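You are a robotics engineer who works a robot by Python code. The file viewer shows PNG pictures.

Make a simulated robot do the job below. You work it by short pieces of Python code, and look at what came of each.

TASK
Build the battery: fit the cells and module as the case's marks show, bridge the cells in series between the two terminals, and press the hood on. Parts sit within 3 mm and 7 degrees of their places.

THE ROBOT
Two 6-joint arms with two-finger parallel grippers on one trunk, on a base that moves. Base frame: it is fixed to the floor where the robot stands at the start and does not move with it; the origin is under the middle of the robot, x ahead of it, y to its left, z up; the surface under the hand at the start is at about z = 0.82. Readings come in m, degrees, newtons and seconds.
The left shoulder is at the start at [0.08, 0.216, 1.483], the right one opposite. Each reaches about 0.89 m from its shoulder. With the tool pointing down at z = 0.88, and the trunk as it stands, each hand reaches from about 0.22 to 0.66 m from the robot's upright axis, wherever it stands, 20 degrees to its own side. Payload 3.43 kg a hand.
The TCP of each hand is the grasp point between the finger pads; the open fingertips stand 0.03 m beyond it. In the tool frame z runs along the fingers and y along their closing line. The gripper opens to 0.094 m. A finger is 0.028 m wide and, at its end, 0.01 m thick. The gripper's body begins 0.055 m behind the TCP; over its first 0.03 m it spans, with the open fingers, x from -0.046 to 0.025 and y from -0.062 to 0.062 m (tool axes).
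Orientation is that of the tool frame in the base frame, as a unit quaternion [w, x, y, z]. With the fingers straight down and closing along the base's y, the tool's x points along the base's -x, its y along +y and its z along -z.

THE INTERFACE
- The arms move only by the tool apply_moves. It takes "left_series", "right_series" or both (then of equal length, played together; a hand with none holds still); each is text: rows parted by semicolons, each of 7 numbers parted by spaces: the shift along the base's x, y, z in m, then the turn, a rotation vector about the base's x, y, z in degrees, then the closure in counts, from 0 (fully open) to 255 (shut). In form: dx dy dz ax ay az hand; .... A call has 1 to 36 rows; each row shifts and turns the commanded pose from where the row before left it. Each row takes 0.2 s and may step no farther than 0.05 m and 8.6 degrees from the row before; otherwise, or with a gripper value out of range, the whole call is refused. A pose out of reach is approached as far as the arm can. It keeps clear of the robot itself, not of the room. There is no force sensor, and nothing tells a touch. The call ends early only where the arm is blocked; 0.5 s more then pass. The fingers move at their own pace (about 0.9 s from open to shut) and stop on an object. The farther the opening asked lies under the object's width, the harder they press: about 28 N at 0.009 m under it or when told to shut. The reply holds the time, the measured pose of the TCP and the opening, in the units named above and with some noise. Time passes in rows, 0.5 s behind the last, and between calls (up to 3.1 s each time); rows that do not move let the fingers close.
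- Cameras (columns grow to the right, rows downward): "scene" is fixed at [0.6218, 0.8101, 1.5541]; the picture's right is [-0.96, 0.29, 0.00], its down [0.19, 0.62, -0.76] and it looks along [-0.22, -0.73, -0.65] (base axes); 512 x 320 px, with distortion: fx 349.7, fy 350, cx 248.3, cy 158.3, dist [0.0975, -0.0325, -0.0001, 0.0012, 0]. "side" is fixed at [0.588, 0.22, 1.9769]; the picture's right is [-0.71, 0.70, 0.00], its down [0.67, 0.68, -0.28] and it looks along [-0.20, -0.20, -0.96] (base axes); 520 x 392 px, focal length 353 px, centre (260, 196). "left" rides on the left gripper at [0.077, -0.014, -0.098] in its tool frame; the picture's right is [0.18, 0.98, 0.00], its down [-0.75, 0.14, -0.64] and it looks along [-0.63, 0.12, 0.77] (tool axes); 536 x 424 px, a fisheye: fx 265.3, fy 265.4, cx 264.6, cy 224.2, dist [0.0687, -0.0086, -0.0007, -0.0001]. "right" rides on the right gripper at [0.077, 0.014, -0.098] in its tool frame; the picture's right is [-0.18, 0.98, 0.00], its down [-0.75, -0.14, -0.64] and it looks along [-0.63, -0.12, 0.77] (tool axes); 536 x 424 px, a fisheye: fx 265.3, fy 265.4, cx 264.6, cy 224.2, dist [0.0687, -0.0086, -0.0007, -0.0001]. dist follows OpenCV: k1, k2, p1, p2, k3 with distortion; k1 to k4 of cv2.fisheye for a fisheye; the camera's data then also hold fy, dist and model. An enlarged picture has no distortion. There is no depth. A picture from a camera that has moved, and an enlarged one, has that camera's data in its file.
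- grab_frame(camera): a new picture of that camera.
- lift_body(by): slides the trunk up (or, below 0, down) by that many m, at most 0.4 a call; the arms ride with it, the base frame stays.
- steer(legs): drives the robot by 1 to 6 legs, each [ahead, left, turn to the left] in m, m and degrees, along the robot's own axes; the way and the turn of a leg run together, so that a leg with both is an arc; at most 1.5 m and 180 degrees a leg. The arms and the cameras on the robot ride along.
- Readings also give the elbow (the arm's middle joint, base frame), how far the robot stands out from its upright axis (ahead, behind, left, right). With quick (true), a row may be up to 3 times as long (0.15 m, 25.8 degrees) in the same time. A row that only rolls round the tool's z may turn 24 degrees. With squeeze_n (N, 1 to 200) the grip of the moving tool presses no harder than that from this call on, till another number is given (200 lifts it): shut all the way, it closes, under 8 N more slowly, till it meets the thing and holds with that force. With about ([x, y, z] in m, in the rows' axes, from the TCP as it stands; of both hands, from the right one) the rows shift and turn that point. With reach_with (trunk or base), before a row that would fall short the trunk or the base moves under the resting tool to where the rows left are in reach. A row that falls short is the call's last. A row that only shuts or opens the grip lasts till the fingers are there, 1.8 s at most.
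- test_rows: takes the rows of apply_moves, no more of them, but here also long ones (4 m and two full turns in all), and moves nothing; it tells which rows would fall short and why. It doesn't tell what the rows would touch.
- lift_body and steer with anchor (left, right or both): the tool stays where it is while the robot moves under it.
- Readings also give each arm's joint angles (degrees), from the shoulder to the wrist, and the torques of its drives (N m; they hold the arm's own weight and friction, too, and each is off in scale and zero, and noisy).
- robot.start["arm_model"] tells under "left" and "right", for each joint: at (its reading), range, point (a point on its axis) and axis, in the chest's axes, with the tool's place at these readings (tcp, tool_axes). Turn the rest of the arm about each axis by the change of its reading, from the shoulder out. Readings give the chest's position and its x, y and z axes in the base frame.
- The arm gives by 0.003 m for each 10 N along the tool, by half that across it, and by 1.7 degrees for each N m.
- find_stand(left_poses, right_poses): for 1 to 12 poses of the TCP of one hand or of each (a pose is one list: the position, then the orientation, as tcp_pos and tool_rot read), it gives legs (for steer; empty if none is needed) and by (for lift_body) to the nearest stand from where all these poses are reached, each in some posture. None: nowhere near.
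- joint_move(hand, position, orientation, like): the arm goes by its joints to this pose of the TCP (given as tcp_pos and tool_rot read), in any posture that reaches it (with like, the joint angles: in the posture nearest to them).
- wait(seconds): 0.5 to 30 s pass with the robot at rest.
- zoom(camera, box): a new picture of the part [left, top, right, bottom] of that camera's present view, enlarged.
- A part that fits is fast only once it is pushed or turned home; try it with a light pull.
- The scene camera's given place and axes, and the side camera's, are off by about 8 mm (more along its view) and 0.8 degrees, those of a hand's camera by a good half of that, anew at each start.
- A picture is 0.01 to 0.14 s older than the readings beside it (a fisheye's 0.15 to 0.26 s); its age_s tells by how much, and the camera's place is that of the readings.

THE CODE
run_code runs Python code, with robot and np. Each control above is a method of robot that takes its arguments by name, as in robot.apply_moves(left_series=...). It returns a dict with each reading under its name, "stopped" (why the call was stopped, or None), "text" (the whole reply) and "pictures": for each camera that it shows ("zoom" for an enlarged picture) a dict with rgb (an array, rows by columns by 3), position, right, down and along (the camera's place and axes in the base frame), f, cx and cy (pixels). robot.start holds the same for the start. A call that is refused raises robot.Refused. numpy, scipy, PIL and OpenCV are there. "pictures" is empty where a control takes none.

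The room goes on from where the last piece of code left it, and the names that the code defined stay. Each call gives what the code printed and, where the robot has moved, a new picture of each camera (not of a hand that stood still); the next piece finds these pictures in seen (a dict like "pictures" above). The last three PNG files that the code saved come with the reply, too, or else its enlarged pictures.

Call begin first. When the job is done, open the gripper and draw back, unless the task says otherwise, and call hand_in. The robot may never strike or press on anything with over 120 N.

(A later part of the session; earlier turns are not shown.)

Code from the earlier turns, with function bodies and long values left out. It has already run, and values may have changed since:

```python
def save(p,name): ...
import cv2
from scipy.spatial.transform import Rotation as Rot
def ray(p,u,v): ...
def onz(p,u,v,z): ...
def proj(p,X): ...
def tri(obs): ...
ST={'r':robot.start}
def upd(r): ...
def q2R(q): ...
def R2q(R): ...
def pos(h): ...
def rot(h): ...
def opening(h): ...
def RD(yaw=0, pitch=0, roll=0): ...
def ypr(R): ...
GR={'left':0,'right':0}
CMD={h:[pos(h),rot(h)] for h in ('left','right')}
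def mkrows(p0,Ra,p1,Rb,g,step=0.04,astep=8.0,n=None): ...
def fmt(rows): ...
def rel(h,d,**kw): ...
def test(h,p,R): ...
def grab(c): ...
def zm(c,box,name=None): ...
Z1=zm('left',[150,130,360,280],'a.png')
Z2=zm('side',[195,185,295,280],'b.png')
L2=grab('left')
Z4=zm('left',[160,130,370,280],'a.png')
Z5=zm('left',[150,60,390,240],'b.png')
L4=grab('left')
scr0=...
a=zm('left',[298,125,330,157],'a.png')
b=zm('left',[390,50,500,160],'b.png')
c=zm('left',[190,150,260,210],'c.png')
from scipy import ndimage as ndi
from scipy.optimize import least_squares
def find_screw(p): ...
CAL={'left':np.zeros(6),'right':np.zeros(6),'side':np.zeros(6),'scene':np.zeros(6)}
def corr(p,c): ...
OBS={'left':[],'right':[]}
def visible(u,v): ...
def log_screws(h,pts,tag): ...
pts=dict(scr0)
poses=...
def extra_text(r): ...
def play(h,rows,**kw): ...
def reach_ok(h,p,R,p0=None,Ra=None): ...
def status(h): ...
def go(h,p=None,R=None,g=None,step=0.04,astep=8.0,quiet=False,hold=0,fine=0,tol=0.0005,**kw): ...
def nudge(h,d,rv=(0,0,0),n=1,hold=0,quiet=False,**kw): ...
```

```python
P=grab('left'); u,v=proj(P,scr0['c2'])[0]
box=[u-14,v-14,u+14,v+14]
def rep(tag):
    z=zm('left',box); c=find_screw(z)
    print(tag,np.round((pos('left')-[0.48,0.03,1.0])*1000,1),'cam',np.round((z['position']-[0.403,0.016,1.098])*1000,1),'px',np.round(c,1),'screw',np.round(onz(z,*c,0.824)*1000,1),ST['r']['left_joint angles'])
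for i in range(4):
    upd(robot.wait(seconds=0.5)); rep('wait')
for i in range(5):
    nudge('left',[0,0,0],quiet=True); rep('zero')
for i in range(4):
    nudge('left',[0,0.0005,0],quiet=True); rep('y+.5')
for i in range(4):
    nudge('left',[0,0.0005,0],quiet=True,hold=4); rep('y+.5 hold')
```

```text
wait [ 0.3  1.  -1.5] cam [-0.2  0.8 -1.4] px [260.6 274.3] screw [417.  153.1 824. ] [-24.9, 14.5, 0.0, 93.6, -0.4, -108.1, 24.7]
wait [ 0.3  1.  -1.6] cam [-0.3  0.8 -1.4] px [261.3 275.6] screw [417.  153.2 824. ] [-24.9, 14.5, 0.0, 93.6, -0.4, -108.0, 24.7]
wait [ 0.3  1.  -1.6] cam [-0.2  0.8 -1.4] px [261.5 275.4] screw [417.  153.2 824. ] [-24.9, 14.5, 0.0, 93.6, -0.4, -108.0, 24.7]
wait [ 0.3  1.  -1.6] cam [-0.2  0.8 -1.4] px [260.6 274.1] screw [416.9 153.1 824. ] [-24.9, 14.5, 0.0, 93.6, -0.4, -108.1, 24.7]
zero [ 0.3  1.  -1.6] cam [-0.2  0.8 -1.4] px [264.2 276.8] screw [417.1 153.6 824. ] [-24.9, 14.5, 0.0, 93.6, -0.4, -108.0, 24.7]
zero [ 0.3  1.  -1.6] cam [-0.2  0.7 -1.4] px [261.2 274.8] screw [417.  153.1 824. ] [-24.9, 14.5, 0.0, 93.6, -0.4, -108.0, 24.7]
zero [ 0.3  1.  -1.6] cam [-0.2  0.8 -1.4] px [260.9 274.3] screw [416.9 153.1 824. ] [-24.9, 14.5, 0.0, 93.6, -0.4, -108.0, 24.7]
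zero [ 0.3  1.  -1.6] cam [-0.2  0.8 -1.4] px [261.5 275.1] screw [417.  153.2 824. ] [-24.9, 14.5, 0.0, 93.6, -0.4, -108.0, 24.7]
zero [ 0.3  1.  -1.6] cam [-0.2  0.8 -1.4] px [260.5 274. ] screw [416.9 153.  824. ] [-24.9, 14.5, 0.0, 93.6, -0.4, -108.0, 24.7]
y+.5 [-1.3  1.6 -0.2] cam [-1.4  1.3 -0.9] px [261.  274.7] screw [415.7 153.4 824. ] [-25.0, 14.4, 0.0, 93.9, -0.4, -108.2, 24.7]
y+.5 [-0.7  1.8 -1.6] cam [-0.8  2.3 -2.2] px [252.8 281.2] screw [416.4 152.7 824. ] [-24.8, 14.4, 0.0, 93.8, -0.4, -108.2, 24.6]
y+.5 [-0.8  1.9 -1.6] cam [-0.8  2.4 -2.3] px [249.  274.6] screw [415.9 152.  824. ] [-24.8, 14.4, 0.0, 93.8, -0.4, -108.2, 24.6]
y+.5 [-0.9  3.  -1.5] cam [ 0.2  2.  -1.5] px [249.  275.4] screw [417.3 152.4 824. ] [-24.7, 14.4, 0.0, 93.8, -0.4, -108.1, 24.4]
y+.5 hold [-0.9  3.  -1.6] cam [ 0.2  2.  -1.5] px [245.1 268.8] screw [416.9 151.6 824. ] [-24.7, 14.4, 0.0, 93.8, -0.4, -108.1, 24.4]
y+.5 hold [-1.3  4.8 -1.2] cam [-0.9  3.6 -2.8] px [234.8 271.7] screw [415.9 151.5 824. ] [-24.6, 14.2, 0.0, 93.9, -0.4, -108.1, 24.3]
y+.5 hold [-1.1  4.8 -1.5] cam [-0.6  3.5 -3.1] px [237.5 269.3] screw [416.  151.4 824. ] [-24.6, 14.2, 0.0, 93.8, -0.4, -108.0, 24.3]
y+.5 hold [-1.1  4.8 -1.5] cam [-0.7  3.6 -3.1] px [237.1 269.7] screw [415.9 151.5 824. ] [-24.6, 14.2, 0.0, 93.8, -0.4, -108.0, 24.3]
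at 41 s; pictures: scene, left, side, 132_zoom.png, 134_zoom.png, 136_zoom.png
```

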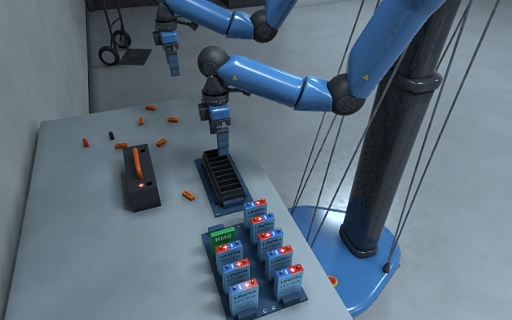

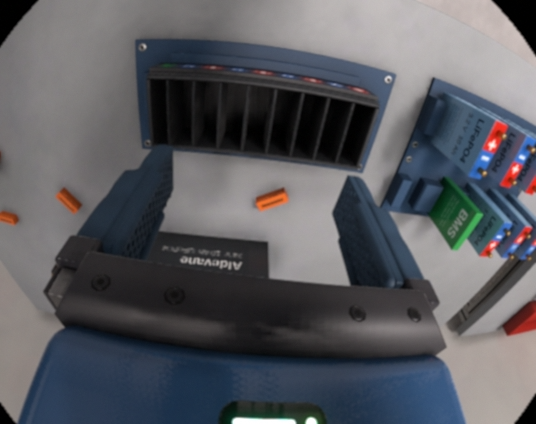

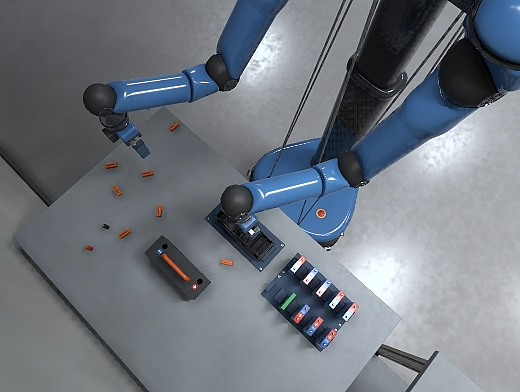

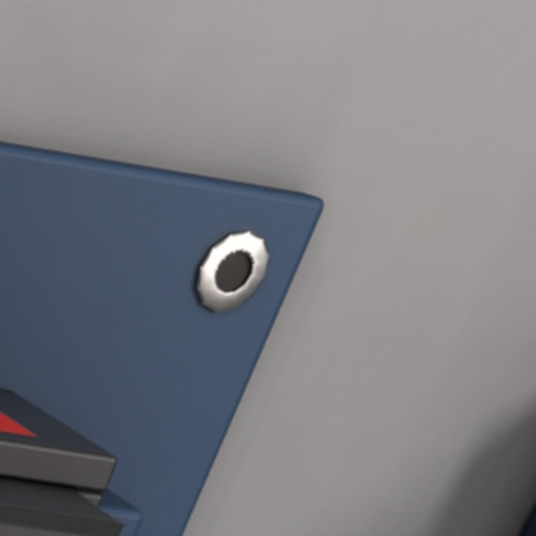

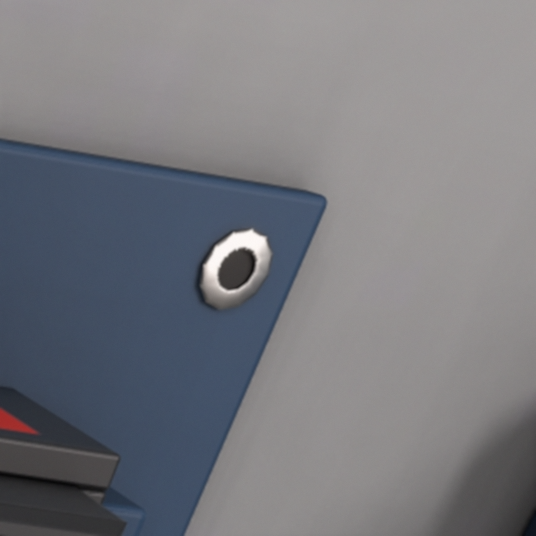

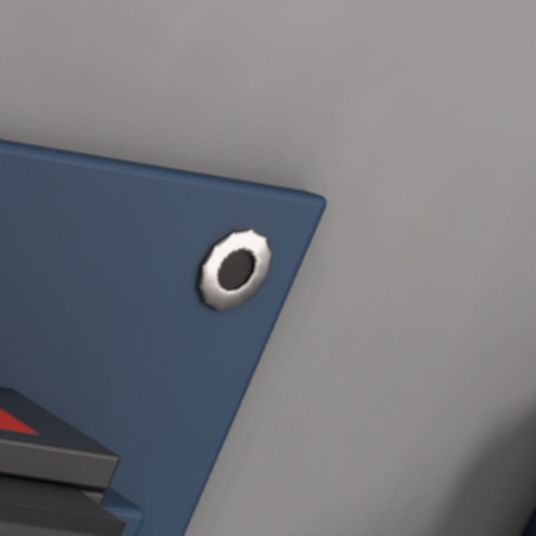

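```python
pts['r1']=onz(L4,376,115,0.824); pts['r2']=onz(L4,370,132,0.824)
Zr=zm('side',[255,245,370,360])
pts['r3']=onz(Zr,353,272,0.824); pts['r4']=onz(Zr,340,289,0.824)
print(pts, onz(Z2,418,359,0.824),onz(Z2,401,378,0.824))
def find_screw(p,dbg=False):
    im=cv2.GaussianBlur(p['rgb'],(0,0),1.5).astype(float)
    R,G,B=im[...,0],im[...,1],im[...,2]
    br=(R>0.85*B)
    lab,n=ndi.label(br); best=None
    for i,sl in enumerate(ndi.find_objects(lab)):
        m=ndi.binary_fill_holes(lab[sl]==i+1)
        if m.sum()<500 or m.sum()>40000: continue
        if sl[0].start==0 or sl[1].start==0 or sl[0].stop==im.shape[0] or sl[1].stop==im.shape[1]: continue
        g=G[sl]; cy,cx=ndi.center_of_mass(m)
        core=g[int(cy)-2:int(cy)+3,int(cx)-2:int(cx)+3].mean()
        if np.percentile(g[m],75)<core+35: continue
        dk=(g<core+18)&m; l2,n2=ndi.label(dk); k=l2[int(cy),int(cx)]
        if k==0: continue
        hole=ndi.binary_fill_holes(l2==k)
        if not(0.08<hole.sum()/m.sum()<0.4): continue
        cy,cx=ndi.center_of_mass(hole); c=np.array([cx+sl[1].start,cy+sl[0].start])
        d=np.linalg.norm(c-np.array(im.shape[1::-1])/2)
        if best is None or d<best[0]: best=(d,c)
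    return None if best is None else best[1]
def log_screws(h,pts,tag,w=11):
    P=corr(grab(h),h); got=[]; miss=[]
    for n,X in pts.items():
        u,v=proj(P,X)[0]
        if not visible(u,v): continue
        z=zm(h,[u-w,v-w,u+w,v+w])
        c=find_screw(z)
        if c is not None and np.linalg.norm(onz(corr(z,h),*c,X[2])-X)<0.007:
            zz={a:b for a,b in z.items() if a!='rgb'}
            OBS[h].append((tag,n,zz,c)); got.append(n)
        else: miss.append(n)
    print(tag,got,'miss',miss)
    return P
VIEW={}
poses=[([0.52,0.05,1.02],RD(0)),([0.52,0.0,1.02],RD(0,-20)),([0.50,0.16,1.02],RD(0,-10)),([0.50,0.16,1.02],RD(0,0,15)),([0.50,0.14,1.02],RD(0,-8,-15)),
 ([0.48,0.20,1.02],RD(90)),([0.48,0.12,1.02],RD(90,-15)),([0.48,0.0,1.02],RD(90)),([0.47,0.1,1.02],RD(135)),([0.44,0.1,1.01],RD(180)),([0.44,0.0,1.01],RD(180)),([0.44,0.05,1.01],RD(135))]
for i,(p,R) in enumerate(poses):
    ok,t=reach_ok('left',p,R)
    if not ok: print(i,t); continue
    go('left',p,R,hold=2,quiet=True,astep=8.5)
    VIEW[20+i]=log_screws('left',pts,20+i)
status('left')
save(VIEW[20],'a.png')
```

```text
{'c1': array([ 0.4289, -0.095 ,  0.8204]), 'c2': array([0.417 , 0.1535, 0.823 ]), 'c3': array([0.5224, 0.158 , 0.8238]), 'c4': array([ 0.5361, -0.0886,  0.8226]), 'r1': array([0.4763, 0.2169, 0.824 ]), 'r2': array([0.4967, 0.2175, 0.824 ]), 'r3': array([0.4629, 0.443 , 0.824 ]), 'r4': array([0.482 , 0.4445, 0.824 ])} [0.4734 0.2097 0.824 ] [0.493  0.2106 0.824 ]
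20 ['c2', 'c3', 'c4', 'r1', 'r2'] miss []
21 ['c4', 'r1', 'r2'] miss ['c3']
22 ['c3', 'r1', 'r2'] miss ['c4', 'r3', 'r4']
23 ['c2', 'c3', 'r1', 'r2'] miss ['r3', 'r4']
24 ['c2', 'c3', 'r1', 'r2'] miss ['c4']
25 ['c3'] miss ['c2', 'r1', 'r2']
26 ['c2', 'c3', 'r2'] miss ['r1', 'r3', 'r4']
27 ['c1', 'c2', 'c3', 'c4'] miss []
28 ['c2'] miss ['c1', 'c3', 'r1', 'r2', 'r3', 'r4']
9 left hand would fall short: row 7, 8, 9, 10, 11, 12 (row 7: joint 5, 6 at its end (1 is at the shoulder); short by 0.003 m and 4.0 degrees; another posture of the arm reaches the last pose; with reach_with the robot looks for a place from which the rows are in reach)
10 left hand would fall short: row 5, 6, 7, 8, 9, 10, 11, 12 (row 5: joint 5, 6 at its end (1 is at the shoulder); short by 0.007 m and 3.0 degrees; another posture of the arm reaches the last pose; with reach_with the robot looks for a place from which the rows are in reach)
31 [] miss ['c1', 'c2', 'c3', 'r1', 'r2', 'r3', 'r4']
left t=56.4 pos [0.4412 0.05   1.0114] ypr [135.2   0.    0.1] open 0.0939 err [1.2 0.  1.4] J [-24.6, 8.4, 0.0, 104.1, 0.1, -112.5, 159.8] T [-0.69, 7.95, 0.36, 9.06, 0.07, -0.03, 0.03]
at 56 s; pictures: scene, left, side, a.png
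```

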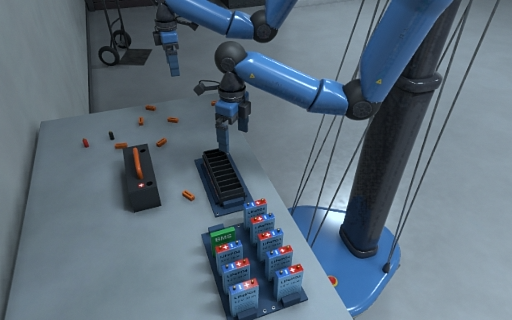

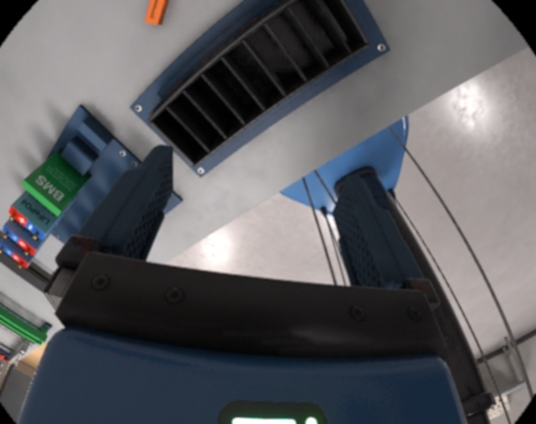

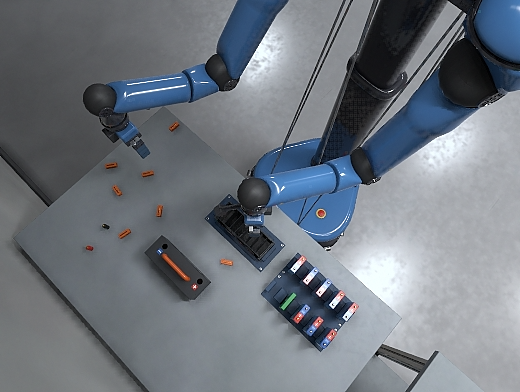

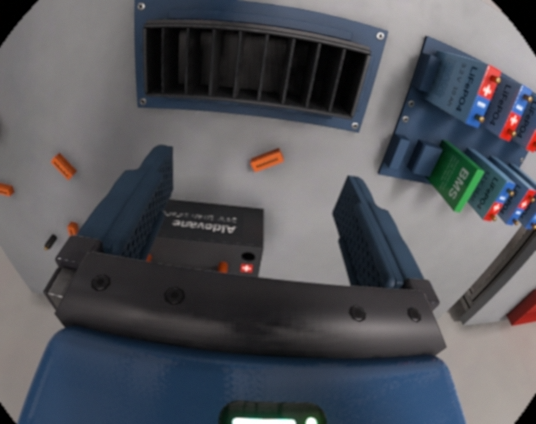

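```python
def bundle(h,pts,fixed=(),sp=0.0008,sa=0.06,verbose=True):
    O=OBS[h]; tags=sorted(set(o[0] for o in O)); names=[n for n in sorted(set(o[1] for o in O)) if n not in fixed]
    nt=len(tags); nn=len(names)
    D=np.array([ [(o[3][0]-o[2]['cx'])/o[2]['f'],(o[3][1]-o[2]['cy'])/o[2]['f'],1] for o in O]); D/=np.linalg.norm(D,axis=1)[:,None]
    Ms=[]
    for o in O:
        M=np.stack([o[2]['right'],o[2]['down'],o[2]['along']],1); U,s,Vt=np.linalg.svd(M); Ms.append(U@Vt)
    Ms=np.array(Ms); Ps=np.array([o[2]['position'] for o in O]); ti=np.array([tags.index(o[0]) for o in O])
    def res(x):
        c=x[:6]; P=x[6:6+3*nn].reshape(-1,3); V=x[6+3*nn:].reshape(-1,6)
        X=np.array([P[names.index(o[1])] if o[1] in names else pts[o[1]] for o in O])
        M=Ms@Rot.from_rotvec(c[3:]+V[ti,3:]).as_matrix()
        C=Ps+Ms@c[:3]+V[ti,:3]
        d=np.einsum('nji,nj->ni',M,X-C); d/=np.linalg.norm(d,axis=1)[:,None]
        return np.concatenate([((d-D)/0.0005).ravel(),(V[:,:3]/sp).ravel(),(V[:,3:]/np.radians(sa)).ravel(),c[:3]/0.005,c[3:]/0.01])
    x0=np.concatenate([CAL[h],np.array([pts[n] for n in names]).ravel(),np.zeros(6*nt)])
    s=least_squares(res,x0,x_scale=1e-3,loss='soft_l1',f_scale=2)
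    cov=np.linalg.inv(s.jac.T@s.jac); sd=np.sqrt(np.diag(cov))
    CAL[h]=s.x[:6].copy()
    for i,n in enumerate(names): pts[n]=s.x[6+3*i:9+3*i].copy()
    V=s.x[6+3*nn:].reshape(-1,6); r=res(s.x)
    if verbose:
        print('cal mm',CAL[h][:3]*1000,'+-',sd[:3]*1000,'deg',np.degrees(CAL[h][3:]),'+-',np.degrees(sd[3:6]))
        for i,n in enumerate(names): print(n,pts[n],sd[6+3*i:9+3*i]*1000)
        print('ray rms',np.sqrt(np.mean(r[:3*len(O)]**2)*1.5),'view pos rms mm',V[:,:3].std(0)*1000,'ang',np.degrees(V[:,3:].std(0)))
    return tags,V,r[:3*len(O)].reshape(-1,3)
tags,V,rr=bundle('left',pts)
VIEW[32]=log_screws('left',pts,32)
poses=[([0.46,0.11,1.01],RD(120)),([0.48,0.20,1.01],RD(90)),([0.48,0.30,1.02],RD(90)),([0.48,0.33,1.02],RD(45)),([0.50,0.36,1.02],RD(0)),([0.52,0.28,1.02],RD(0)),([0.48,0.30,1.02],RD(-45)),([0.48,0.36,1.02],RD(-90)),([0.48,0.20,1.02],RD(-90)),([0.48,0.10,1.02],RD(-90)),([0.48,-0.03,1.02],RD(-90)),([0.48,-0.03,1.02],RD(-90,-15)),([0.50,0.03,1.02],RD(-45))]
for i,(p,R) in enumerate(poses):
    ok,t=reach_ok('left',p,R)
    if not ok: print(i,t); continue
    go('left',p,R,hold=2,quiet=True,astep=8.5)
    VIEW[40+i]=log_screws('left',pts,40+i)
tags,V,rr=bundle('left',pts)
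status('left')
save(np.vstack([np.hstack([VIEW[42]['rgb'],VIEW[44]['rgb']]),np.hstack([VIEW[47]['rgb'],VIEW[50]['rgb']])]),'a.png')
```

```text
cal mm [2.9667 0.846  2.4553] +- [0.7319 1.246  1.2257] deg [-0.2611 -0.0303  0.3488] +- [0.1557 0.1488 0.1563]
c1 [ 0.4302 -0.0889  0.8255] [0.5722 0.676  1.9761]
c2 [0.4197 0.1551 0.8264] [0.4211 0.4365 1.826 ]
c3 [0.5237 0.1597 0.8258] [0.458  0.4491 1.8046]
c4 [ 0.5344 -0.0843  0.8259] [0.6496 0.6858 1.941 ]
r1 [0.479  0.2178 0.8258] [0.5484 0.6165 1.8834]
r2 [0.499  0.2187 0.8259] [0.5634 0.6169 1.8618]
ray rms 0.9935264750225286 view pos rms mm [1.0191 0.7741 0.4209] ang [0.015  0.0615 0.0708]
32 ['c1', 'c2', 'c3', 'r1', 'r2'] miss ['r3', 'r4']
40 ['c2', 'c3', 'r1', 'r2'] miss []
41 ['c2', 'c3', 'r1', 'r2'] miss []
42 ['r1', 'r2'] miss ['r3', 'r4']
43 ['r2'] miss ['r1', 'r3', 'r4']
44 ['c2', 'c3', 'r1', 'r2'] miss ['r3', 'r4']
45 ['c3', 'r1', 'r2'] miss ['r3', 'r4']
46 ['c1', 'c2', 'c3', 'r1', 'r2'] miss ['r3', 'r4']
47 ['c3', 'r1', 'r2'] miss ['c2', 'r3', 'r4']
48 ['c2', 'c3', 'r1', 'r2'] miss []
49 ['c1', 'c2', 'c3', 'c4'] miss []
50 ['c1', 'c4'] miss []
51 ['c1', 'c4'] miss []
52 ['c1', 'c3', 'c4', 'r2'] miss []
cal mm [2.7522 1.5816 2.0755] +- [0.3965 0.9909 1.0577] deg [-0.2546  0.1076  0.1736] +- [0.0675 0.0742 0.0725]
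c1 [ 0.4308 -0.089   0.8265] [0.3465 0.4308 1.5368]
c2 [0.4193 0.1549 0.8269] [0.2172 0.217  1.4728]
c3 [0.5232 0.1598 0.8268] [0.2117 0.2146 1.4725]
c4 [ 0.5348 -0.0839  0.8269] [0.3875 0.4275 1.5374]
r1 [0.4784 0.2178 0.8268] [0.2355 0.2385 1.4733]
r2 [0.4984 0.2187 0.8268] [0.2373 0.2403 1.4731]
ray rms 0.7895003189043144 view pos rms mm [0.8499 0.7359 0.3908] ang [0.015  0.0505 0.0613]
left t=75.6 pos [0.4991 0.0299 1.0207] ypr [-44.9   0.1  -0.1] open 0.0939 err [-0.9 -0.1  0.7] J [-23.9, 18.3, 0.0, 92.1, 0.1, -110.4, -21.0] T [-0.75, 10.34, -0.05, 8.8, -0.09, -0.11, 0.05]
at 76 s; pictures: scene, left, side, a.png
```

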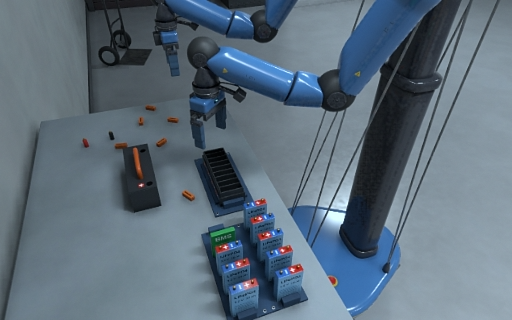

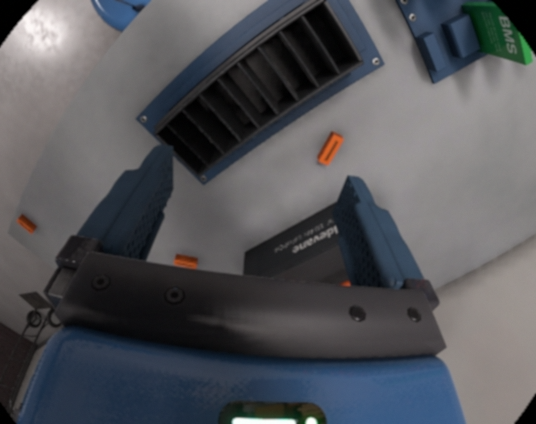

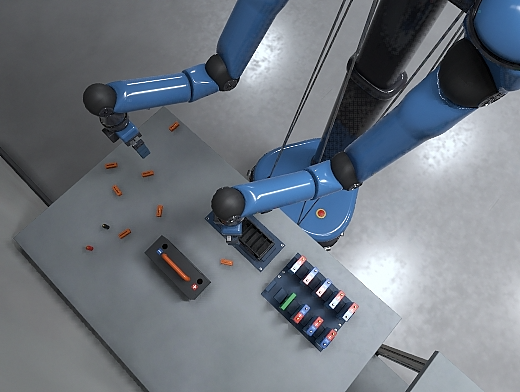

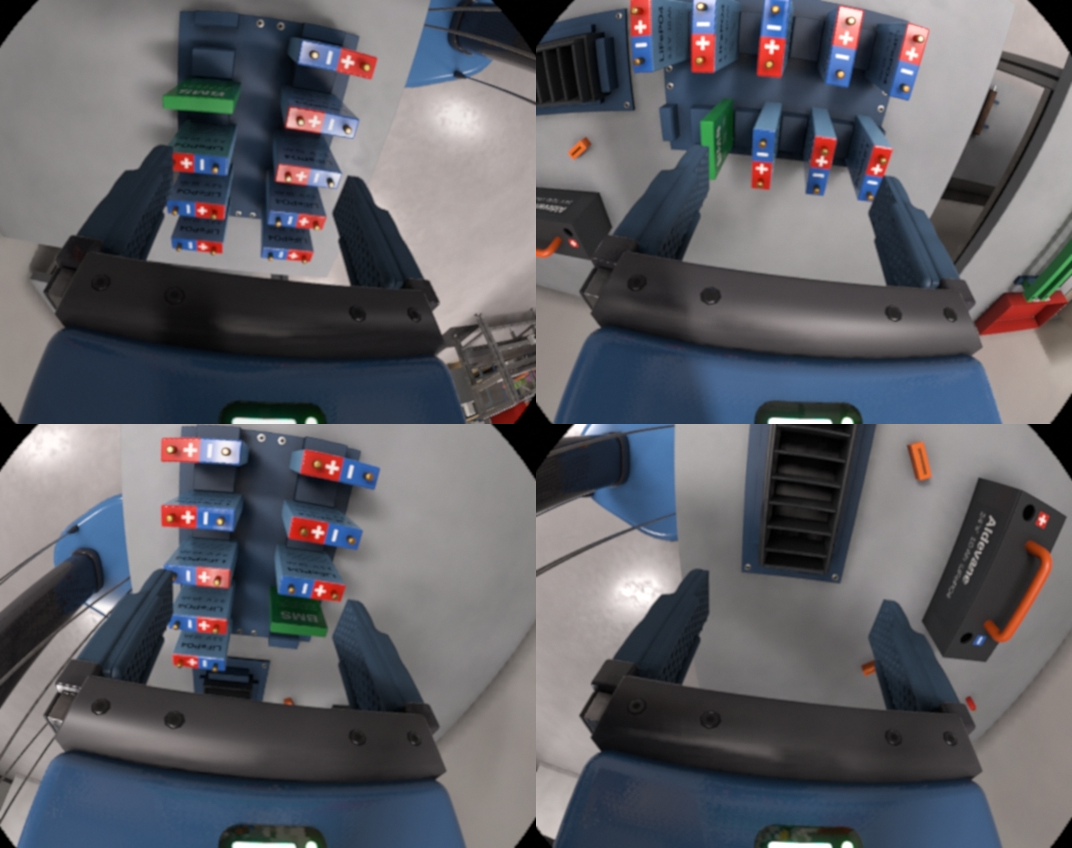

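```python
pts['r3']=np.array([0.4679,0.451,0.8268]); pts['r4']=np.array([0.4875,0.452,0.8268])
CC=np.mean([pts[n] for n in ('c1','c2','c3','c4')],0)
ey=(pts['c2']-pts['c1'])+(pts['c3']-pts['c4']); CY=np.degrees(np.arctan2(-ey[0],ey[1])); print(CC,CY)
RC=Rot.from_euler('z',CY,degrees=True)
def C2W(p): p=np.array(p,float); return RC.apply(p)+np.array([CC[0],CC[1],0])
def W2C(p): p=np.array(p,float); return RC.inv().apply(p-np.array([CC[0],CC[1],0]))
class Loc:
    """present pose of a hand camera, refined on screws"""
    def __init__(s,h,pts,w=11,verbose=True,use=None,maxerr=0.006):
        s.h=h; s.raw=grab(h); P=corr(s.raw,h); obs=[]
        for n,X in pts.items():
            if use and n not in use: continue
            u,v=proj(P,X)[0]
            if not visible(u,v): continue
            z=zm(h,[u-w,v-w,u+w,v+w]); c=find_screw(z)
            if c is not None and np.linalg.norm(onz(corr(z,h),*c,X[2])-X)<maxerr:
                d=np.array([(c[0]-z['cx'])/z['f'],(c[1]-z['cy'])/z['f'],1]); obs.append((n,X,d/np.linalg.norm(d)))
        s.obs=obs; s.solve(P,verbose)
    def solve(s,P,verbose):
        obs=s.obs
        M0=np.stack([P['right'],P['down'],P['along']],1); C0=P['position']
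        def res(x):
            M=M0@Rot.from_rotvec(x[3:]).as_matrix(); out=[x[:3]/0.0008,x[3:]/np.radians(0.06)]
            for n,X,d in obs:
                e=M.T@(X-C0-x[:3]); out.append((e/np.linalg.norm(e)-d)/0.0005)
            return np.concatenate(out)
        r=least_squares(res,np.zeros(6),x_scale=1e-3); x=r.x
        s.C=C0+x[:3]; s.M=M0@Rot.from_rotvec(x[3:]).as_matrix(); s.P=s.fix(s.raw)
        if verbose: print('loc',[o[0] for o in obs],'shift mm',np.round(x[:3]*1000,1),'deg',np.round(np.degrees(x[3:]),2),'chi',round(float(np.sqrt(2*r.cost)),1))
    def fix(s,p):
        q=dict(p); q['position']=s.C; q['right'],q['down'],q['along']=s.M[:,0],s.M[:,1],s.M[:,2]; return q
    def zoom_pts(s,X,margin=6):
        uv=proj(s.P,X); lo=uv.min(0)-margin; hi=uv.max(0)+margin
        lo=np.maximum(lo,0); hi=np.minimum(hi,[536,424])
        return s.fix(zm(s.h,[lo[0],lo[1],hi[0],hi[1]]))
def rect(p,org,eu,ev,ur,vr,res=0.0001,grid=0.005,gain=1.0,gamma=1.0):
    us=np.arange(ur[0],ur[1],res); vs=np.arange(vr[0],vr[1],res)
    U,V=np.meshgrid(us,vs); X=np.array(org)+U[...,None]*np.array(eu)+V[...,None]*np.array(ev)
    uv=proj(p,X.reshape(-1,3)).reshape(*U.shape,2).astype(np.float32)
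    im=cv2.remap(p['rgb'],uv[...,0],uv[...,1],cv2.INTER_CUBIC)
    im=np.clip(255*(im/255.*gain)**gamma,0,255).astype(np.uint8)
    if grid:
        im=cv2.copyMakeBorder(im,16,0,34,0,cv2.BORDER_CONSTANT,value=(255,255,255))
        for k in range(int(np.ceil(ur[0]/grid)),int(np.floor(ur[1]/grid))+1):
            x=int(round((k*grid-ur[0])/res))+34
            if k%2==0: cv2.putText(im,'%g'%round(k*grid*1000,1),(x-10,11),0,0.36,(0,0,0),1,cv2.LINE_AA)
            for j in range(int(np.ceil(vr[0]/grid)),int(np.floor(vr[1]/grid))+1):
                y=int(round((j*grid-vr[0])/res))+16
                cv2.drawMarker(im,(x,y),(255,255,0) if (k%2==0 and j%2==0) else (0,255,255),cv2.MARKER_CROSS,4 if (k%2==0 and j%2==0) else 2,1)
        for j in range(int(np.ceil(vr[0]/grid)),int(np.floor(vr[1]/grid))+1):
            y=int(round((j*grid-vr[0])/res))+16
            if j%2==0: cv2.putText(im,'%g'%round(j*grid*1000,1),(0,y+4),0,0.36,(0,0,0),1,cv2.LINE_AA)
    return im
EX,EY,EZ=RC.apply([1,0,0]),RC.apply([0,1,0]),np.array([0,0,1.])
def bright(im,g=0.55): return (255*(im/255.)**g).astype(np.uint8)
go('left',C2W([0.06,0.085,0.98]),RD(CY),hold=2)
LA=Loc('left',pts)
ZA=LA.zoom_pts([C2W([x,y,0.88]) for x in(-0.045,0.045) for y in (0.03,0.12)])
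go('left',C2W([0.03,-0.06,0.98]),RD(CY),hold=2)
LB=Loc('left',pts)
ZB=LB.zoom_pts([C2W([x,y,0.88]) for x in(-0.045,0.045) for y in (-0.12,-0.02)])
go('left',C2W([0.0,0.09,0.98]),RD(CY),hold=2)
LC=Loc('left',pts)
ZC=LC.zoom_pts([C2W([x,y,0.87]) for x in(-0.045,0.045) for y in (0.03,0.12)])
save(bright(np.hstack([ZA['rgb'],ZB['rgb']])),'a.png'); save(bright(ZC['rgb']),'b.png')
zf1=zm('left',[135,135,195,195]); zf2=zm('left',[320,165,380,225]); save(bright(np.hstack([zf1['rgb'],zf2['rgb']]),0.7),'c.png')
```

```text
[0.477  0.0355 0.8268] 2.706532815571556
left t=77.5 pos [0.5321 0.122  0.9783] ypr [2.6 0.1 0. ] open 0.0939 err [-0.9 -1.2 -1.7] J [-11.8, 17.4, 0.0, 85.6, 0.0, -103.1, 14.4] T [-1.25, 10.55, 0.3, 9.11, -0.16, 0.02, 0.04]
loc ['c3', 'c4', 'r1', 'r2', 'r4'] shift mm [ 0.7  1.1 -0.5] deg [ 0.03 -0.17 -0.27] chi 7.2
left t=79.1 pos [ 0.5101 -0.0245  0.9817] ypr [2.4 0.2 0. ] open 0.0939 err [ 0.3 -1.4  1.7] J [-29.2, 22.5, 0.0, 78.7, 0.0, -101.2, 31.8] T [-0.39, 10.59, 0.18, 9.51, 0.09, 0.07, 0.02]
loc ['c1', 'c2', 'c4', 'r1', 'r2'] shift mm [-0.6 -1.3  1.5] deg [ 0.01 -0.01  0.02] chi 2.7
left t=80.6 pos [0.4725 0.1274 0.9784] ypr [ 3.1 -0.3 -0.1] open 0.0939 err [-0.3  2.  -1.6] J [-12.6, 7.8, 0.0, 98.8, 0.1, -106.1, 15.7] T [-1.25, 8.36, 0.45, 8.81, -0.15, -0.09, 0.12]
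loc ['c1', 'c2', 'c3', 'r1', 'r2'] shift mm [-0.5  0.5  0.5] deg [ 0.03  0.01 -0.04] chi 1.7
at 81 s; pictures: scene, left, side, a.png, b.png, c.png
```

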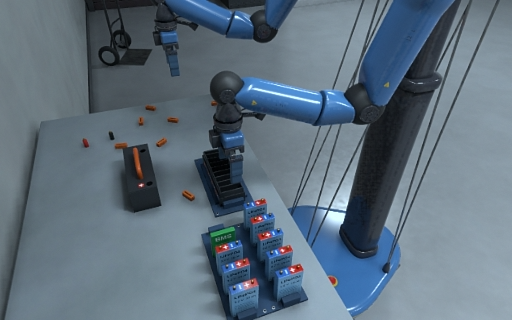

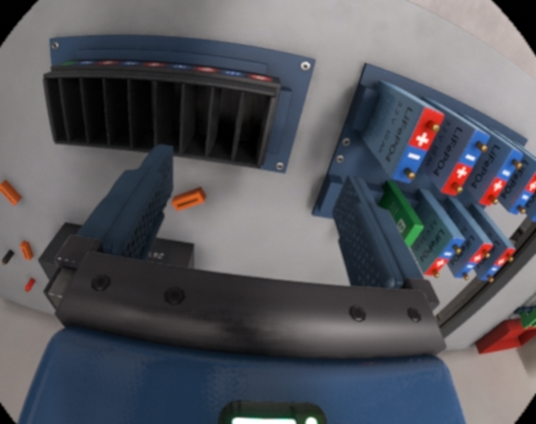

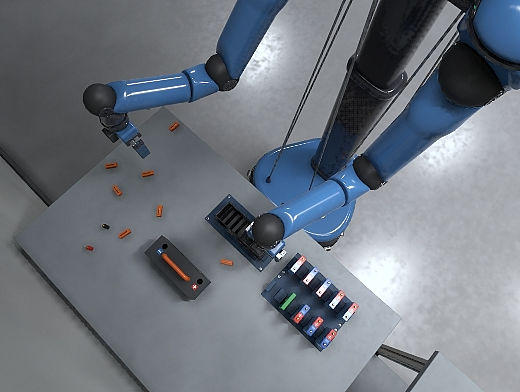

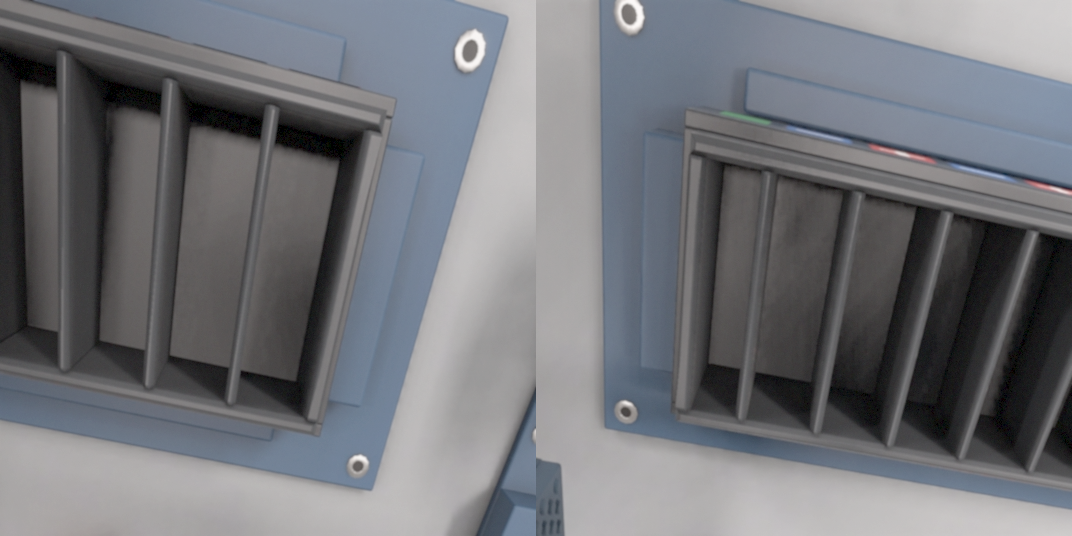

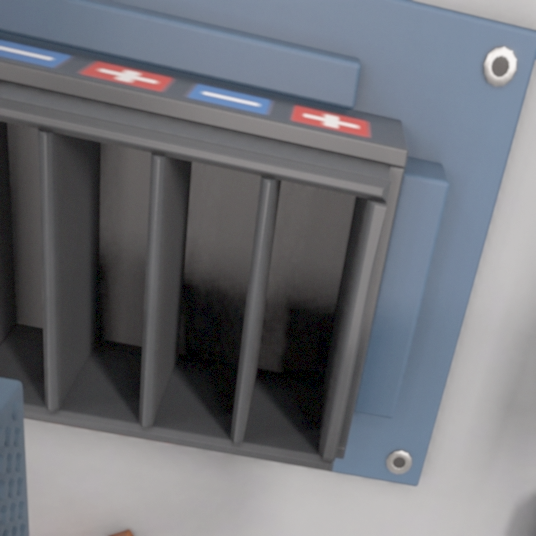

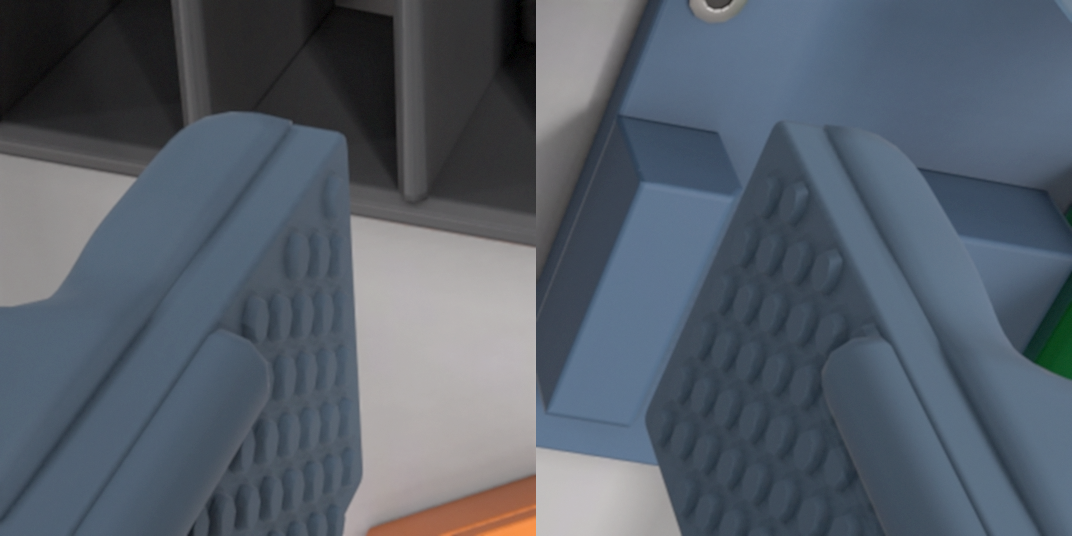

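```python
for a,c in [((62,53),(46,133)),((170,82),(158,156)),((272,107),(271,180)),((64,370),(53,411)),((149,387),(147,426)),((232,403),(238,442)),((395,101),(407,152)),((320,435),(333,469)),((345,39),(359,61)),((423,156),(447,181)),((507,17),(536,30)),((372,489),(417,485))]:
    X,e=tri([(ZA,*a),(ZC,*c)]); print(a,np.round(W2C(X)*1000,1),e)
# nominal mount
def nominal_mount(h):
    sg=1 if h=='left' else -1
    return None
Ms=[];
P=grab('left'); Rt=rot('left')
print(Rt.inv().apply(P['position']-pos('left')),Rt.inv().apply(np.array([P['right'],P['down'],P['along']])))
def mount(h):
    # camera looks from its place toward a point on the tool axis
    sg=1 if h=='left' else -1
    c=np.array([0.077,-0.014*sg,-0.098]); 
    al=np.array([-0.6311,0.1182*sg,0.7666]); al/=np.linalg.norm(al)
    ri=np.array([0.1841*sg,0.9829,0]); ri-=al*(ri@al); ri/=np.linalg.norm(ri)
    return c,np.stack([ri,np.cross(al,ri),al],1)
def intool(p,h):
    c,M=mount(h); q=dict(p); q['position']=c; q['right'],q['down'],q['along']=M[:,0],M[:,1],M[:,2]; return corr(q,h)
def onplane(p,u,v,n,d):
    r=ray(p,u,v); o=np.array(p['position']); n=np.array(n,float); return o+r*(d-o@n)/(r@n)
for z,uv,sg in [(zf1,(343,131),-1),(zf1,(362,478),-1),(zf2,(244,122),1),(zf2,(110,421),1)]:
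    t=intool(z,'left'); print(onplane(t,*uv,[0,1,0],sg*0.047)*1000, onplane(t,*uv,[0,0,1],0.03)*1000)
print(intool(zf1,'left')['position'])
```

```text
(62, 53) [-29.2  30.  874.6] [array([0.3, 0.2]), array([-0.4, -0.1])]
(170, 82) [-29.1  52.  873.9] [array([-1.1, -0.5]), array([1.2, 0.4])]
(272, 107) [-29.2  74.3 874.2] [array([0.6, 0.3]), array([-0.7, -0.3])]
(64, 370) [ 29.3  30.5 875.7] [array([-0.3, -0.1]), array([0.3, 0.1])]
(149, 387) [ 29.5  52.5 874.7] [array([-0.4, -0.1]), array([0.5, 0.1])]
(232, 403) [ 29.   74.6 875.6] [array([-0.8, -0.3]), array([0.9, 0.3])]
(395, 101) [-36.4 101.9 858.4] [array([-0.3, -0.1]), array([0.3, 0.1])]
(320, 435) [ 32.7  99.3 874.4] [array([-2.8, -1.2]), array([3.2, 1.3])]
(345, 39) [-47.4  89.6 831.7] [array([-0.9, -0.4]), array([1. , 0.4])]
(423, 156) [-29.5 114.1 842.7] [array([-0.7, -0.3]), array([0.8, 0.3])]
(507, 17) [-59.9 129.4 822.3] [array([-2.1, -1. ]), array([2.3, 1.1])]
(372, 489) [ 58.7 129.3 826.7] [array([0., 0.]), array([-0., -0.])]
[ 0.0762 -0.0139 -0.0964] [[ 0.1825  0.9832  0.0014]
 [-0.7527  0.1407 -0.6431]
 [-0.6326  0.1163  0.7658]]
[ 15.0407 -47.      26.5494] [ 13.3717 -48.0068  30.    ]
[-12.1116 -47.      26.8184] [-14.3425 -47.9263  30.    ]
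[14.8984 47.     25.9583] [12.9295 48.8942 30.    ]
[-11.955   47.      26.0155] [-14.7619  48.8666  30.    ]
[ 0.075  -0.0108 -0.0974]
at 81 s; pictures: none, as the robot has not moved
```

```python
O=C2W([0,0,0])
a=rect(ZA,O+EZ*0.875,EY,EX,(0.02,0.105),(-0.04,0.04),res=0.00016,gamma=0.5)
b=rect(ZB,O+EZ*0.875,EY,EX,(-0.105,-0.02),(-0.04,0.04),res=0.00016,gamma=0.5)
save(np.hstack([b,a]),'a.png')
go('left',[0.48,0.13,1.02],RD(CY))
go('left',[0.52,0.30,1.02],RD(CY),hold=2)
LD=Loc('left',pts)
ZD=LD.zoom_pts([[x,y,z] for x in(0.40,0.47) for y in (0.22,0.35) for z in (0.83,0.92)])
ZD2=LD.zoom_pts([[x,y,z] for x in(0.50,0.57) for y in (0.26,0.36) for z in (0.83,0.92)])
go('left',[0.45,0.26,1.02],RD(CY),hold=2)
LE=Loc('left',pts)
ZE=LE.zoom_pts([[x,y,z] for x in(0.40,0.47) for y in (0.22,0.35) for z in (0.83,0.92)])
ZE2=LE.zoom_pts([[x,y,z] for x in(0.50,0.57) for y in (0.26,0.36) for z in (0.83,0.92)])
save(bright(np.hstack([ZD['rgb'],ZE['rgb']]),0.8),'b.png')
save(bright(np.hstack([ZD2['rgb'],ZE2['rgb']]),0.8),'c.png')
```

```text
left t=81.3 pos [0.4819 0.1287 1.0206] ypr [2.6 0.1 0. ] open 0.0939 err [ 1.9 -1.3  0.6] J [-12.1, 10.8, 0.0, 102.6, 0.0, -113.4, 14.7] T [-0.61, 8.96, 0.37, 8.55, -0.08, -0.09, 0.04]
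left t=83.1 pos [0.5192 0.3033 1.0214] ypr [2.6 0.  0. ] open 0.0939 err [-0.8  3.3  1.4] J [11.3, 16.6, 0.0, 94.8, 0.0, -111.4, -8.7] T [-1.12, 9.35, 0.06, 9.41, -0.16, 0.08, 0.11]
loc ['c3', 'r1', 'r2', 'r3', 'r4'] shift mm [ 1.9  0.8 -3. ] deg [-0.05 -0.07 -0.02] chi 6.2
left t=84.3 pos [0.452  0.2616 1.0208] ypr [ 2.6 -0.2  0.2] open 0.0939 err [2.  1.6 0.8] J [6.9, 5.3, 0.0, 109.8, -0.2, -114.9, -4.4] T [-0.44, 7.58, 0.24, 8.25, 0.11, -0.14, 0.08]
loc ['c2'] shift mm [-0.1  0.8 -0.3] deg [-0.    0.02  0.02] chi 1.2
at 84 s; pictures: scene, left, side, a.png, b.png, c.png
```

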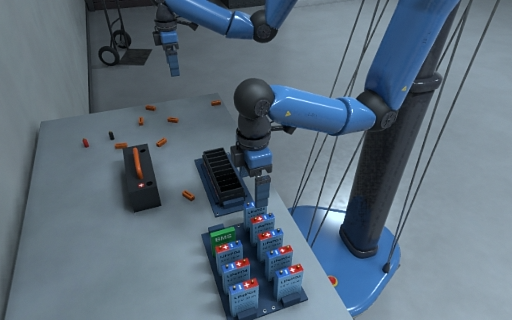

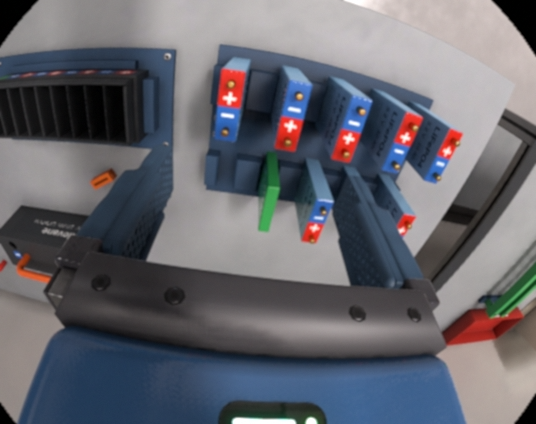

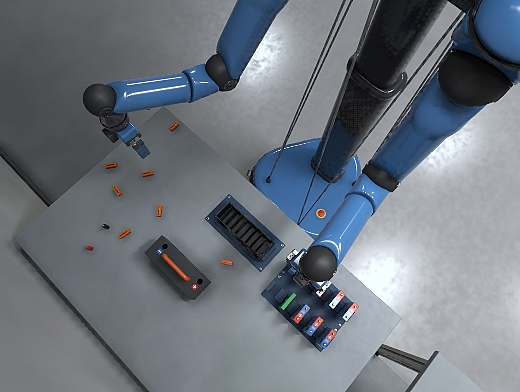

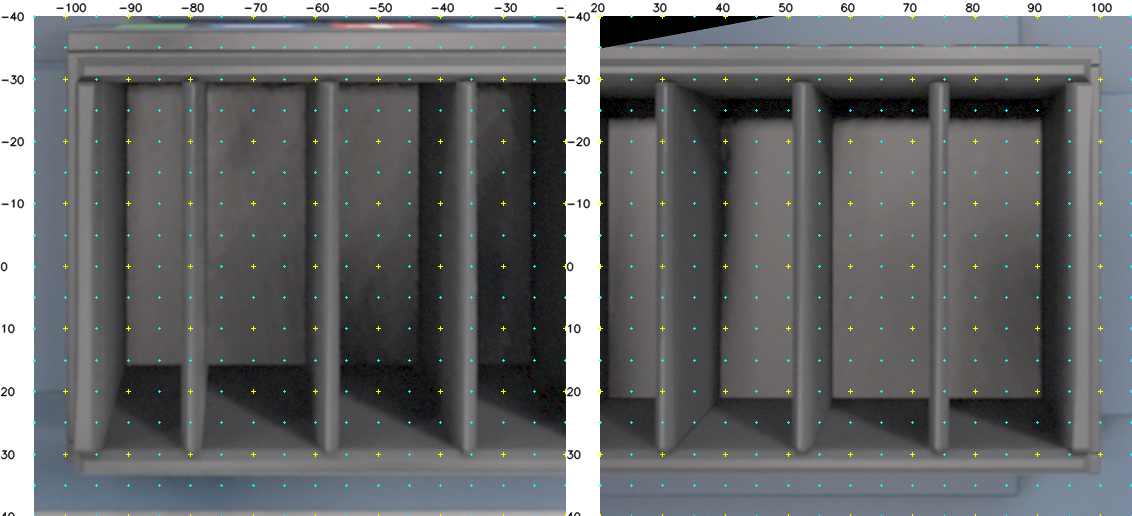

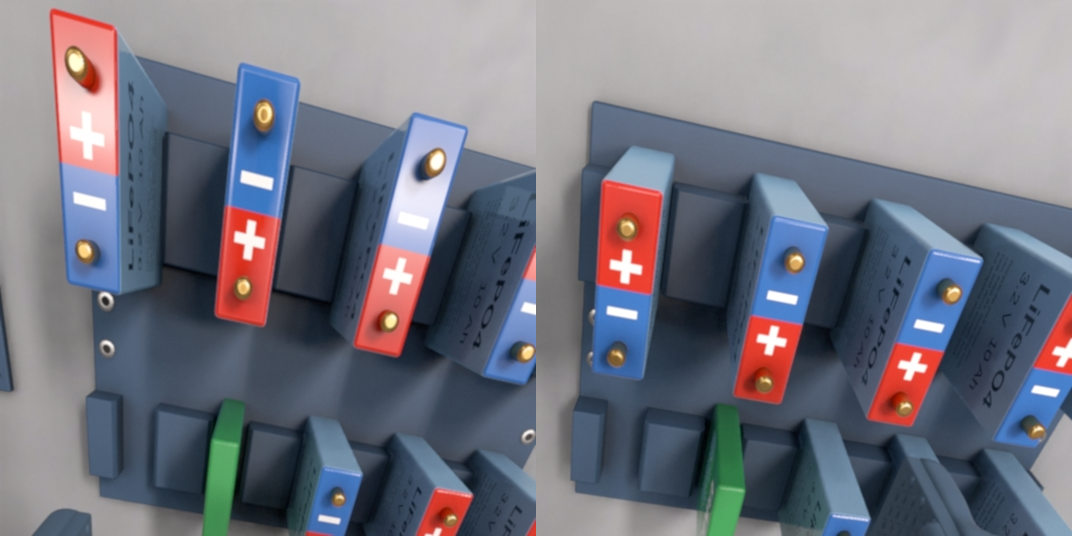

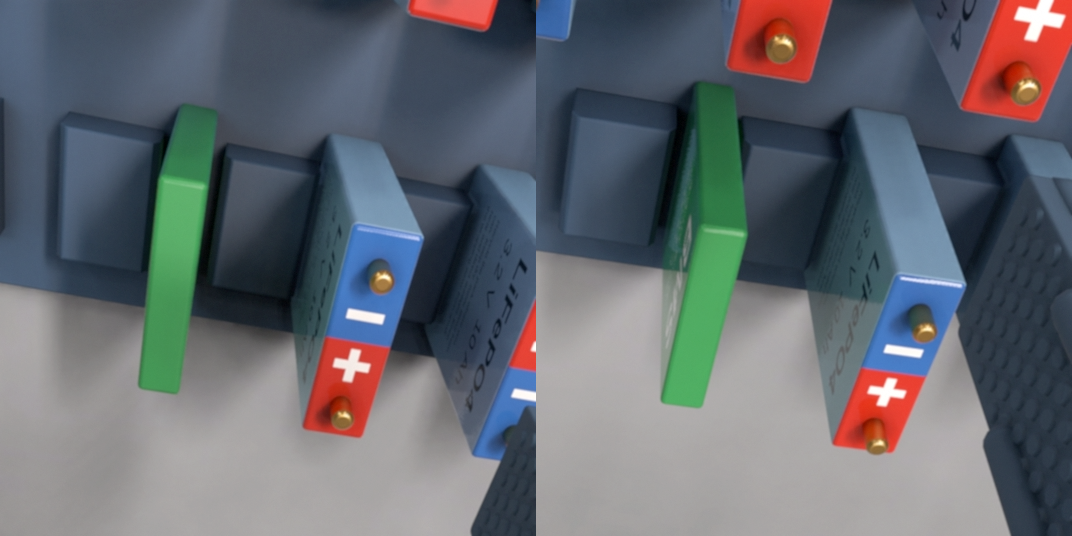

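```python
TAG=[100]
def addloc(L):
    TAG[0]+=1
    for n,X,d in L.obs:
        zz={k:L.raw[k] for k in ('position','right','down','along')}; zz.update(f=1.0,cx=0.0,cy=0.0)
        OBS[L.h].append((TAG[0],n,zz,d[:2]/d[2]))
for L in (LA,LB,LC,LD,LE): addloc(L)
for p,R in [([0.50,0.40,1.02],RD(CY)),([0.54,0.44,1.02],RD(CY)),([0.48,0.40,1.02],RD(-45)),([0.48,0.36,1.02],RD(-90))]:
    go('left',p,R,hold=2,quiet=True); L=Loc('left',pts); addloc(L)
tags,V,rr=bundle('left',pts)
def resolve(L,verbose=True):
    L.obs=[(n,pts[n],d) for n,X,d in L.obs]; L.solve(corr(L.raw,L.h),verbose)
resolve(LD);resolve(LE)
ZD,ZD2,ZE,ZE2=LD.fix(ZD),LD.fix(ZD2),LE.fix(ZE),LE.fix(ZE2)
for a,c in [((52,11),(603,181)),((115,27),(661,190)),((68,284),(593,373)),((119,292),(643,379)),((76,62),(627,228)),((86,251),(616,357)),((239,64),(774,216)),((299,79),(828,226)),((215,319),(734,398)),((265,326),(782,403))]:
    X,e=tri([(ZD,*a),(ZE,c[0]-536,c[1])]); print(a,np.round(W2C(X)*1000,1),e)
for a,c in [((160,178),(702,227)),((209,184),(747,233)),((139,388),(661,403)),((178,393),(702,408)),((181,105),(695,83)),((217,110),(735,87)),((355,224),(899,274)),((423,236),(964,286)),((304,428),(833,444)),((362,438),(893,453)),((382,281),(924,332)),((342,420),(877,446)),((331,135),(852,108)),((377,141),(906,116)),((226,160),(752,153)),((213,286),(738,263))]:
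    X,e=tri([(ZD2,*a),(ZE2,c[0]-536,c[1])]); print(a,np.round(W2C(X)*1000,1),e)
```

```text
loc ['c3', 'r1', 'r2', 'r4'] shift mm [ 1.2 -1.4 -2.9] deg [-0.02 -0.04 -0.03] chi 5.4
loc ['c3', 'r1', 'r2', 'r3', 'r4'] shift mm [ 1.2 -1.2 -3.2] deg [-0.04 -0.   -0.01] chi 5.6
loc ['r3', 'r4'] shift mm [ 1.3 -2.3 -0.1] deg [-0.06 -0.03 -0.01] chi 3.8
loc ['c3', 'r1', 'r2', 'r3', 'r4'] shift mm [ 0.9 -2.4 -2.7] deg [-0.04  0.08 -0.06] chi 5.8
cal mm [2.8459 1.8469 2.0807] +- [0.3331 0.9573 1.046 ] deg [-0.2359  0.1504  0.0936] +- [0.0601 0.0588 0.0558]
c1 [ 0.4311 -0.0887  0.8271] [0.3077 0.3846 1.4836]
c2 [0.4193 0.1548 0.8273] [0.194  0.1981 1.4278]
c3 [0.5231 0.1598 0.8273] [0.1853 0.1912 1.4275]
c4 [ 0.5349 -0.0835  0.8274] [0.3444 0.3768 1.4824]
r1 [0.4782 0.2177 0.8272] [0.1909 0.2033 1.4252]
r2 [0.4982 0.2186 0.8273] [0.1914 0.2038 1.4258]
r3 [0.4669 0.4534 0.8276] [0.3733 0.4329 1.6275]
r4 [0.4868 0.4544 0.8277] [0.3756 0.4285 1.5561]
ray rms 0.6763945382842821 view pos rms mm [0.7901 0.731  0.4328] ang [0.0153 0.0471 0.0634]
loc ['c3', 'r1', 'r2', 'r3', 'r4'] shift mm [1.1 1.  0.1] deg [-0.04  0.01  0.03] chi 2.2
loc ['c2'] shift mm [-0.3  0.6 -0.2] deg [0.01 0.02 0.01] chi 1.0
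(52, 11) [-58.4 191.5 913.4] [array([-0.9,  0.4]), array([ 0.8, -0.4])]
(115, 27) [-59.  207.8 912.9] [array([ 0.2, -0.1]), array([-0.2,  0.1])]
(68, 284) [ -1.6 191.9 915. ] [array([ 0.1, -0.1]), array([-0.1,  0.1])]
(119, 292) [ -2.6 208.9 915.5] [array([ 0.7, -0.3]), array([-0.7,  0.3])]
(76, 62) [-49.5 199.9 922.6] [array([-0.,  0.]), array([ 0., -0.])]
(86, 251) [-11.4 200.  921.8] [array([-0.5,  0.2]), array([ 0.5, -0.2])]
(239, 64) [-58.6 241.4 914.2] [array([ 0.9, -0.5]), array([-0.8,  0.3])]
(299, 79) [-59. 258. 914.] [array([ 0.6, -0.4]), array([-0.6,  0.2])]
(215, 319) [ -1.  241.5 914.4] [array([ 0.8, -0.3]), array([-0.8,  0.3])]
(265, 326) [ -2.1 259.  914. ] [array([ 0.6, -0.3]), array([-0.6,  0.2])]
(160, 178) [ 41.2 244.5 906.4] [array([ 1.2, -0.5]), array([-1.2,  0.5])]
(209, 184) [ 40.7 255.8 906.2] [array([-0.8,  0.3]), array([ 0.8, -0.3])]
(139, 388) [ 98.1 244.6 905.8] [array([ 0.2, -0.1]), array([-0.2,  0.1])]
(178, 393) [ 97.2 255.7 906.7] [array([ 0.3, -0.1]), array([-0.3,  0.2])]
(181, 105) [ 41.7 244.3 827.3] [array([-0.2,  0.1]), array([ 0.2, -0.1])]
(217, 110) [ 40.8 255.8 827.7] [array([ 0.8, -0.3]), array([-0.8,  0.3])]
(355, 224) [ 41.  291.7 913.7] [array([ 1. , -0.3]), array([-1. ,  0.3])]
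(423, 236) [ 40.6 307.9 914.9] [array([-0.8,  0.2]), array([ 0.8, -0.2])]
(304, 428) [ 98.5 292.1 912.7] [array([ 0.2, -0.1]), array([-0.2,  0.1])]
(362, 438) [ 98.5 309.  913.2] [array([ 0.2, -0.1]), array([-0.2,  0.1])]
(382, 281) [ 50.3 299.7 922.3] [array([-0.1,  0. ]), array([ 0.1, -0. ])]
(342, 420) [ 89.  300.1 921.6] [array([ 0.7, -0.2]), array([-0.7,  0.2])]
(331, 135) [ 42.1 292.5 825.1] [array([-0.3,  0.1]), array([ 0.3, -0.1])]
(377, 141) [ 39.8 307.1 830. ] [array([ 1.7, -0.6]), array([-1.8,  0.5])]
(226, 160) [ 47.8 260.7 853.5] [array([ 2. , -0.9]), array([-2.2,  0.8])]
(213, 286) [ 84.7 263.6 854.7] [array([ 5.2, -2.5]), array([-5.6,  2.5])]
at 90 s; pictures: scene, left, side, 444_zoom.png, 445_zoom.png, 446_zoom.png
```

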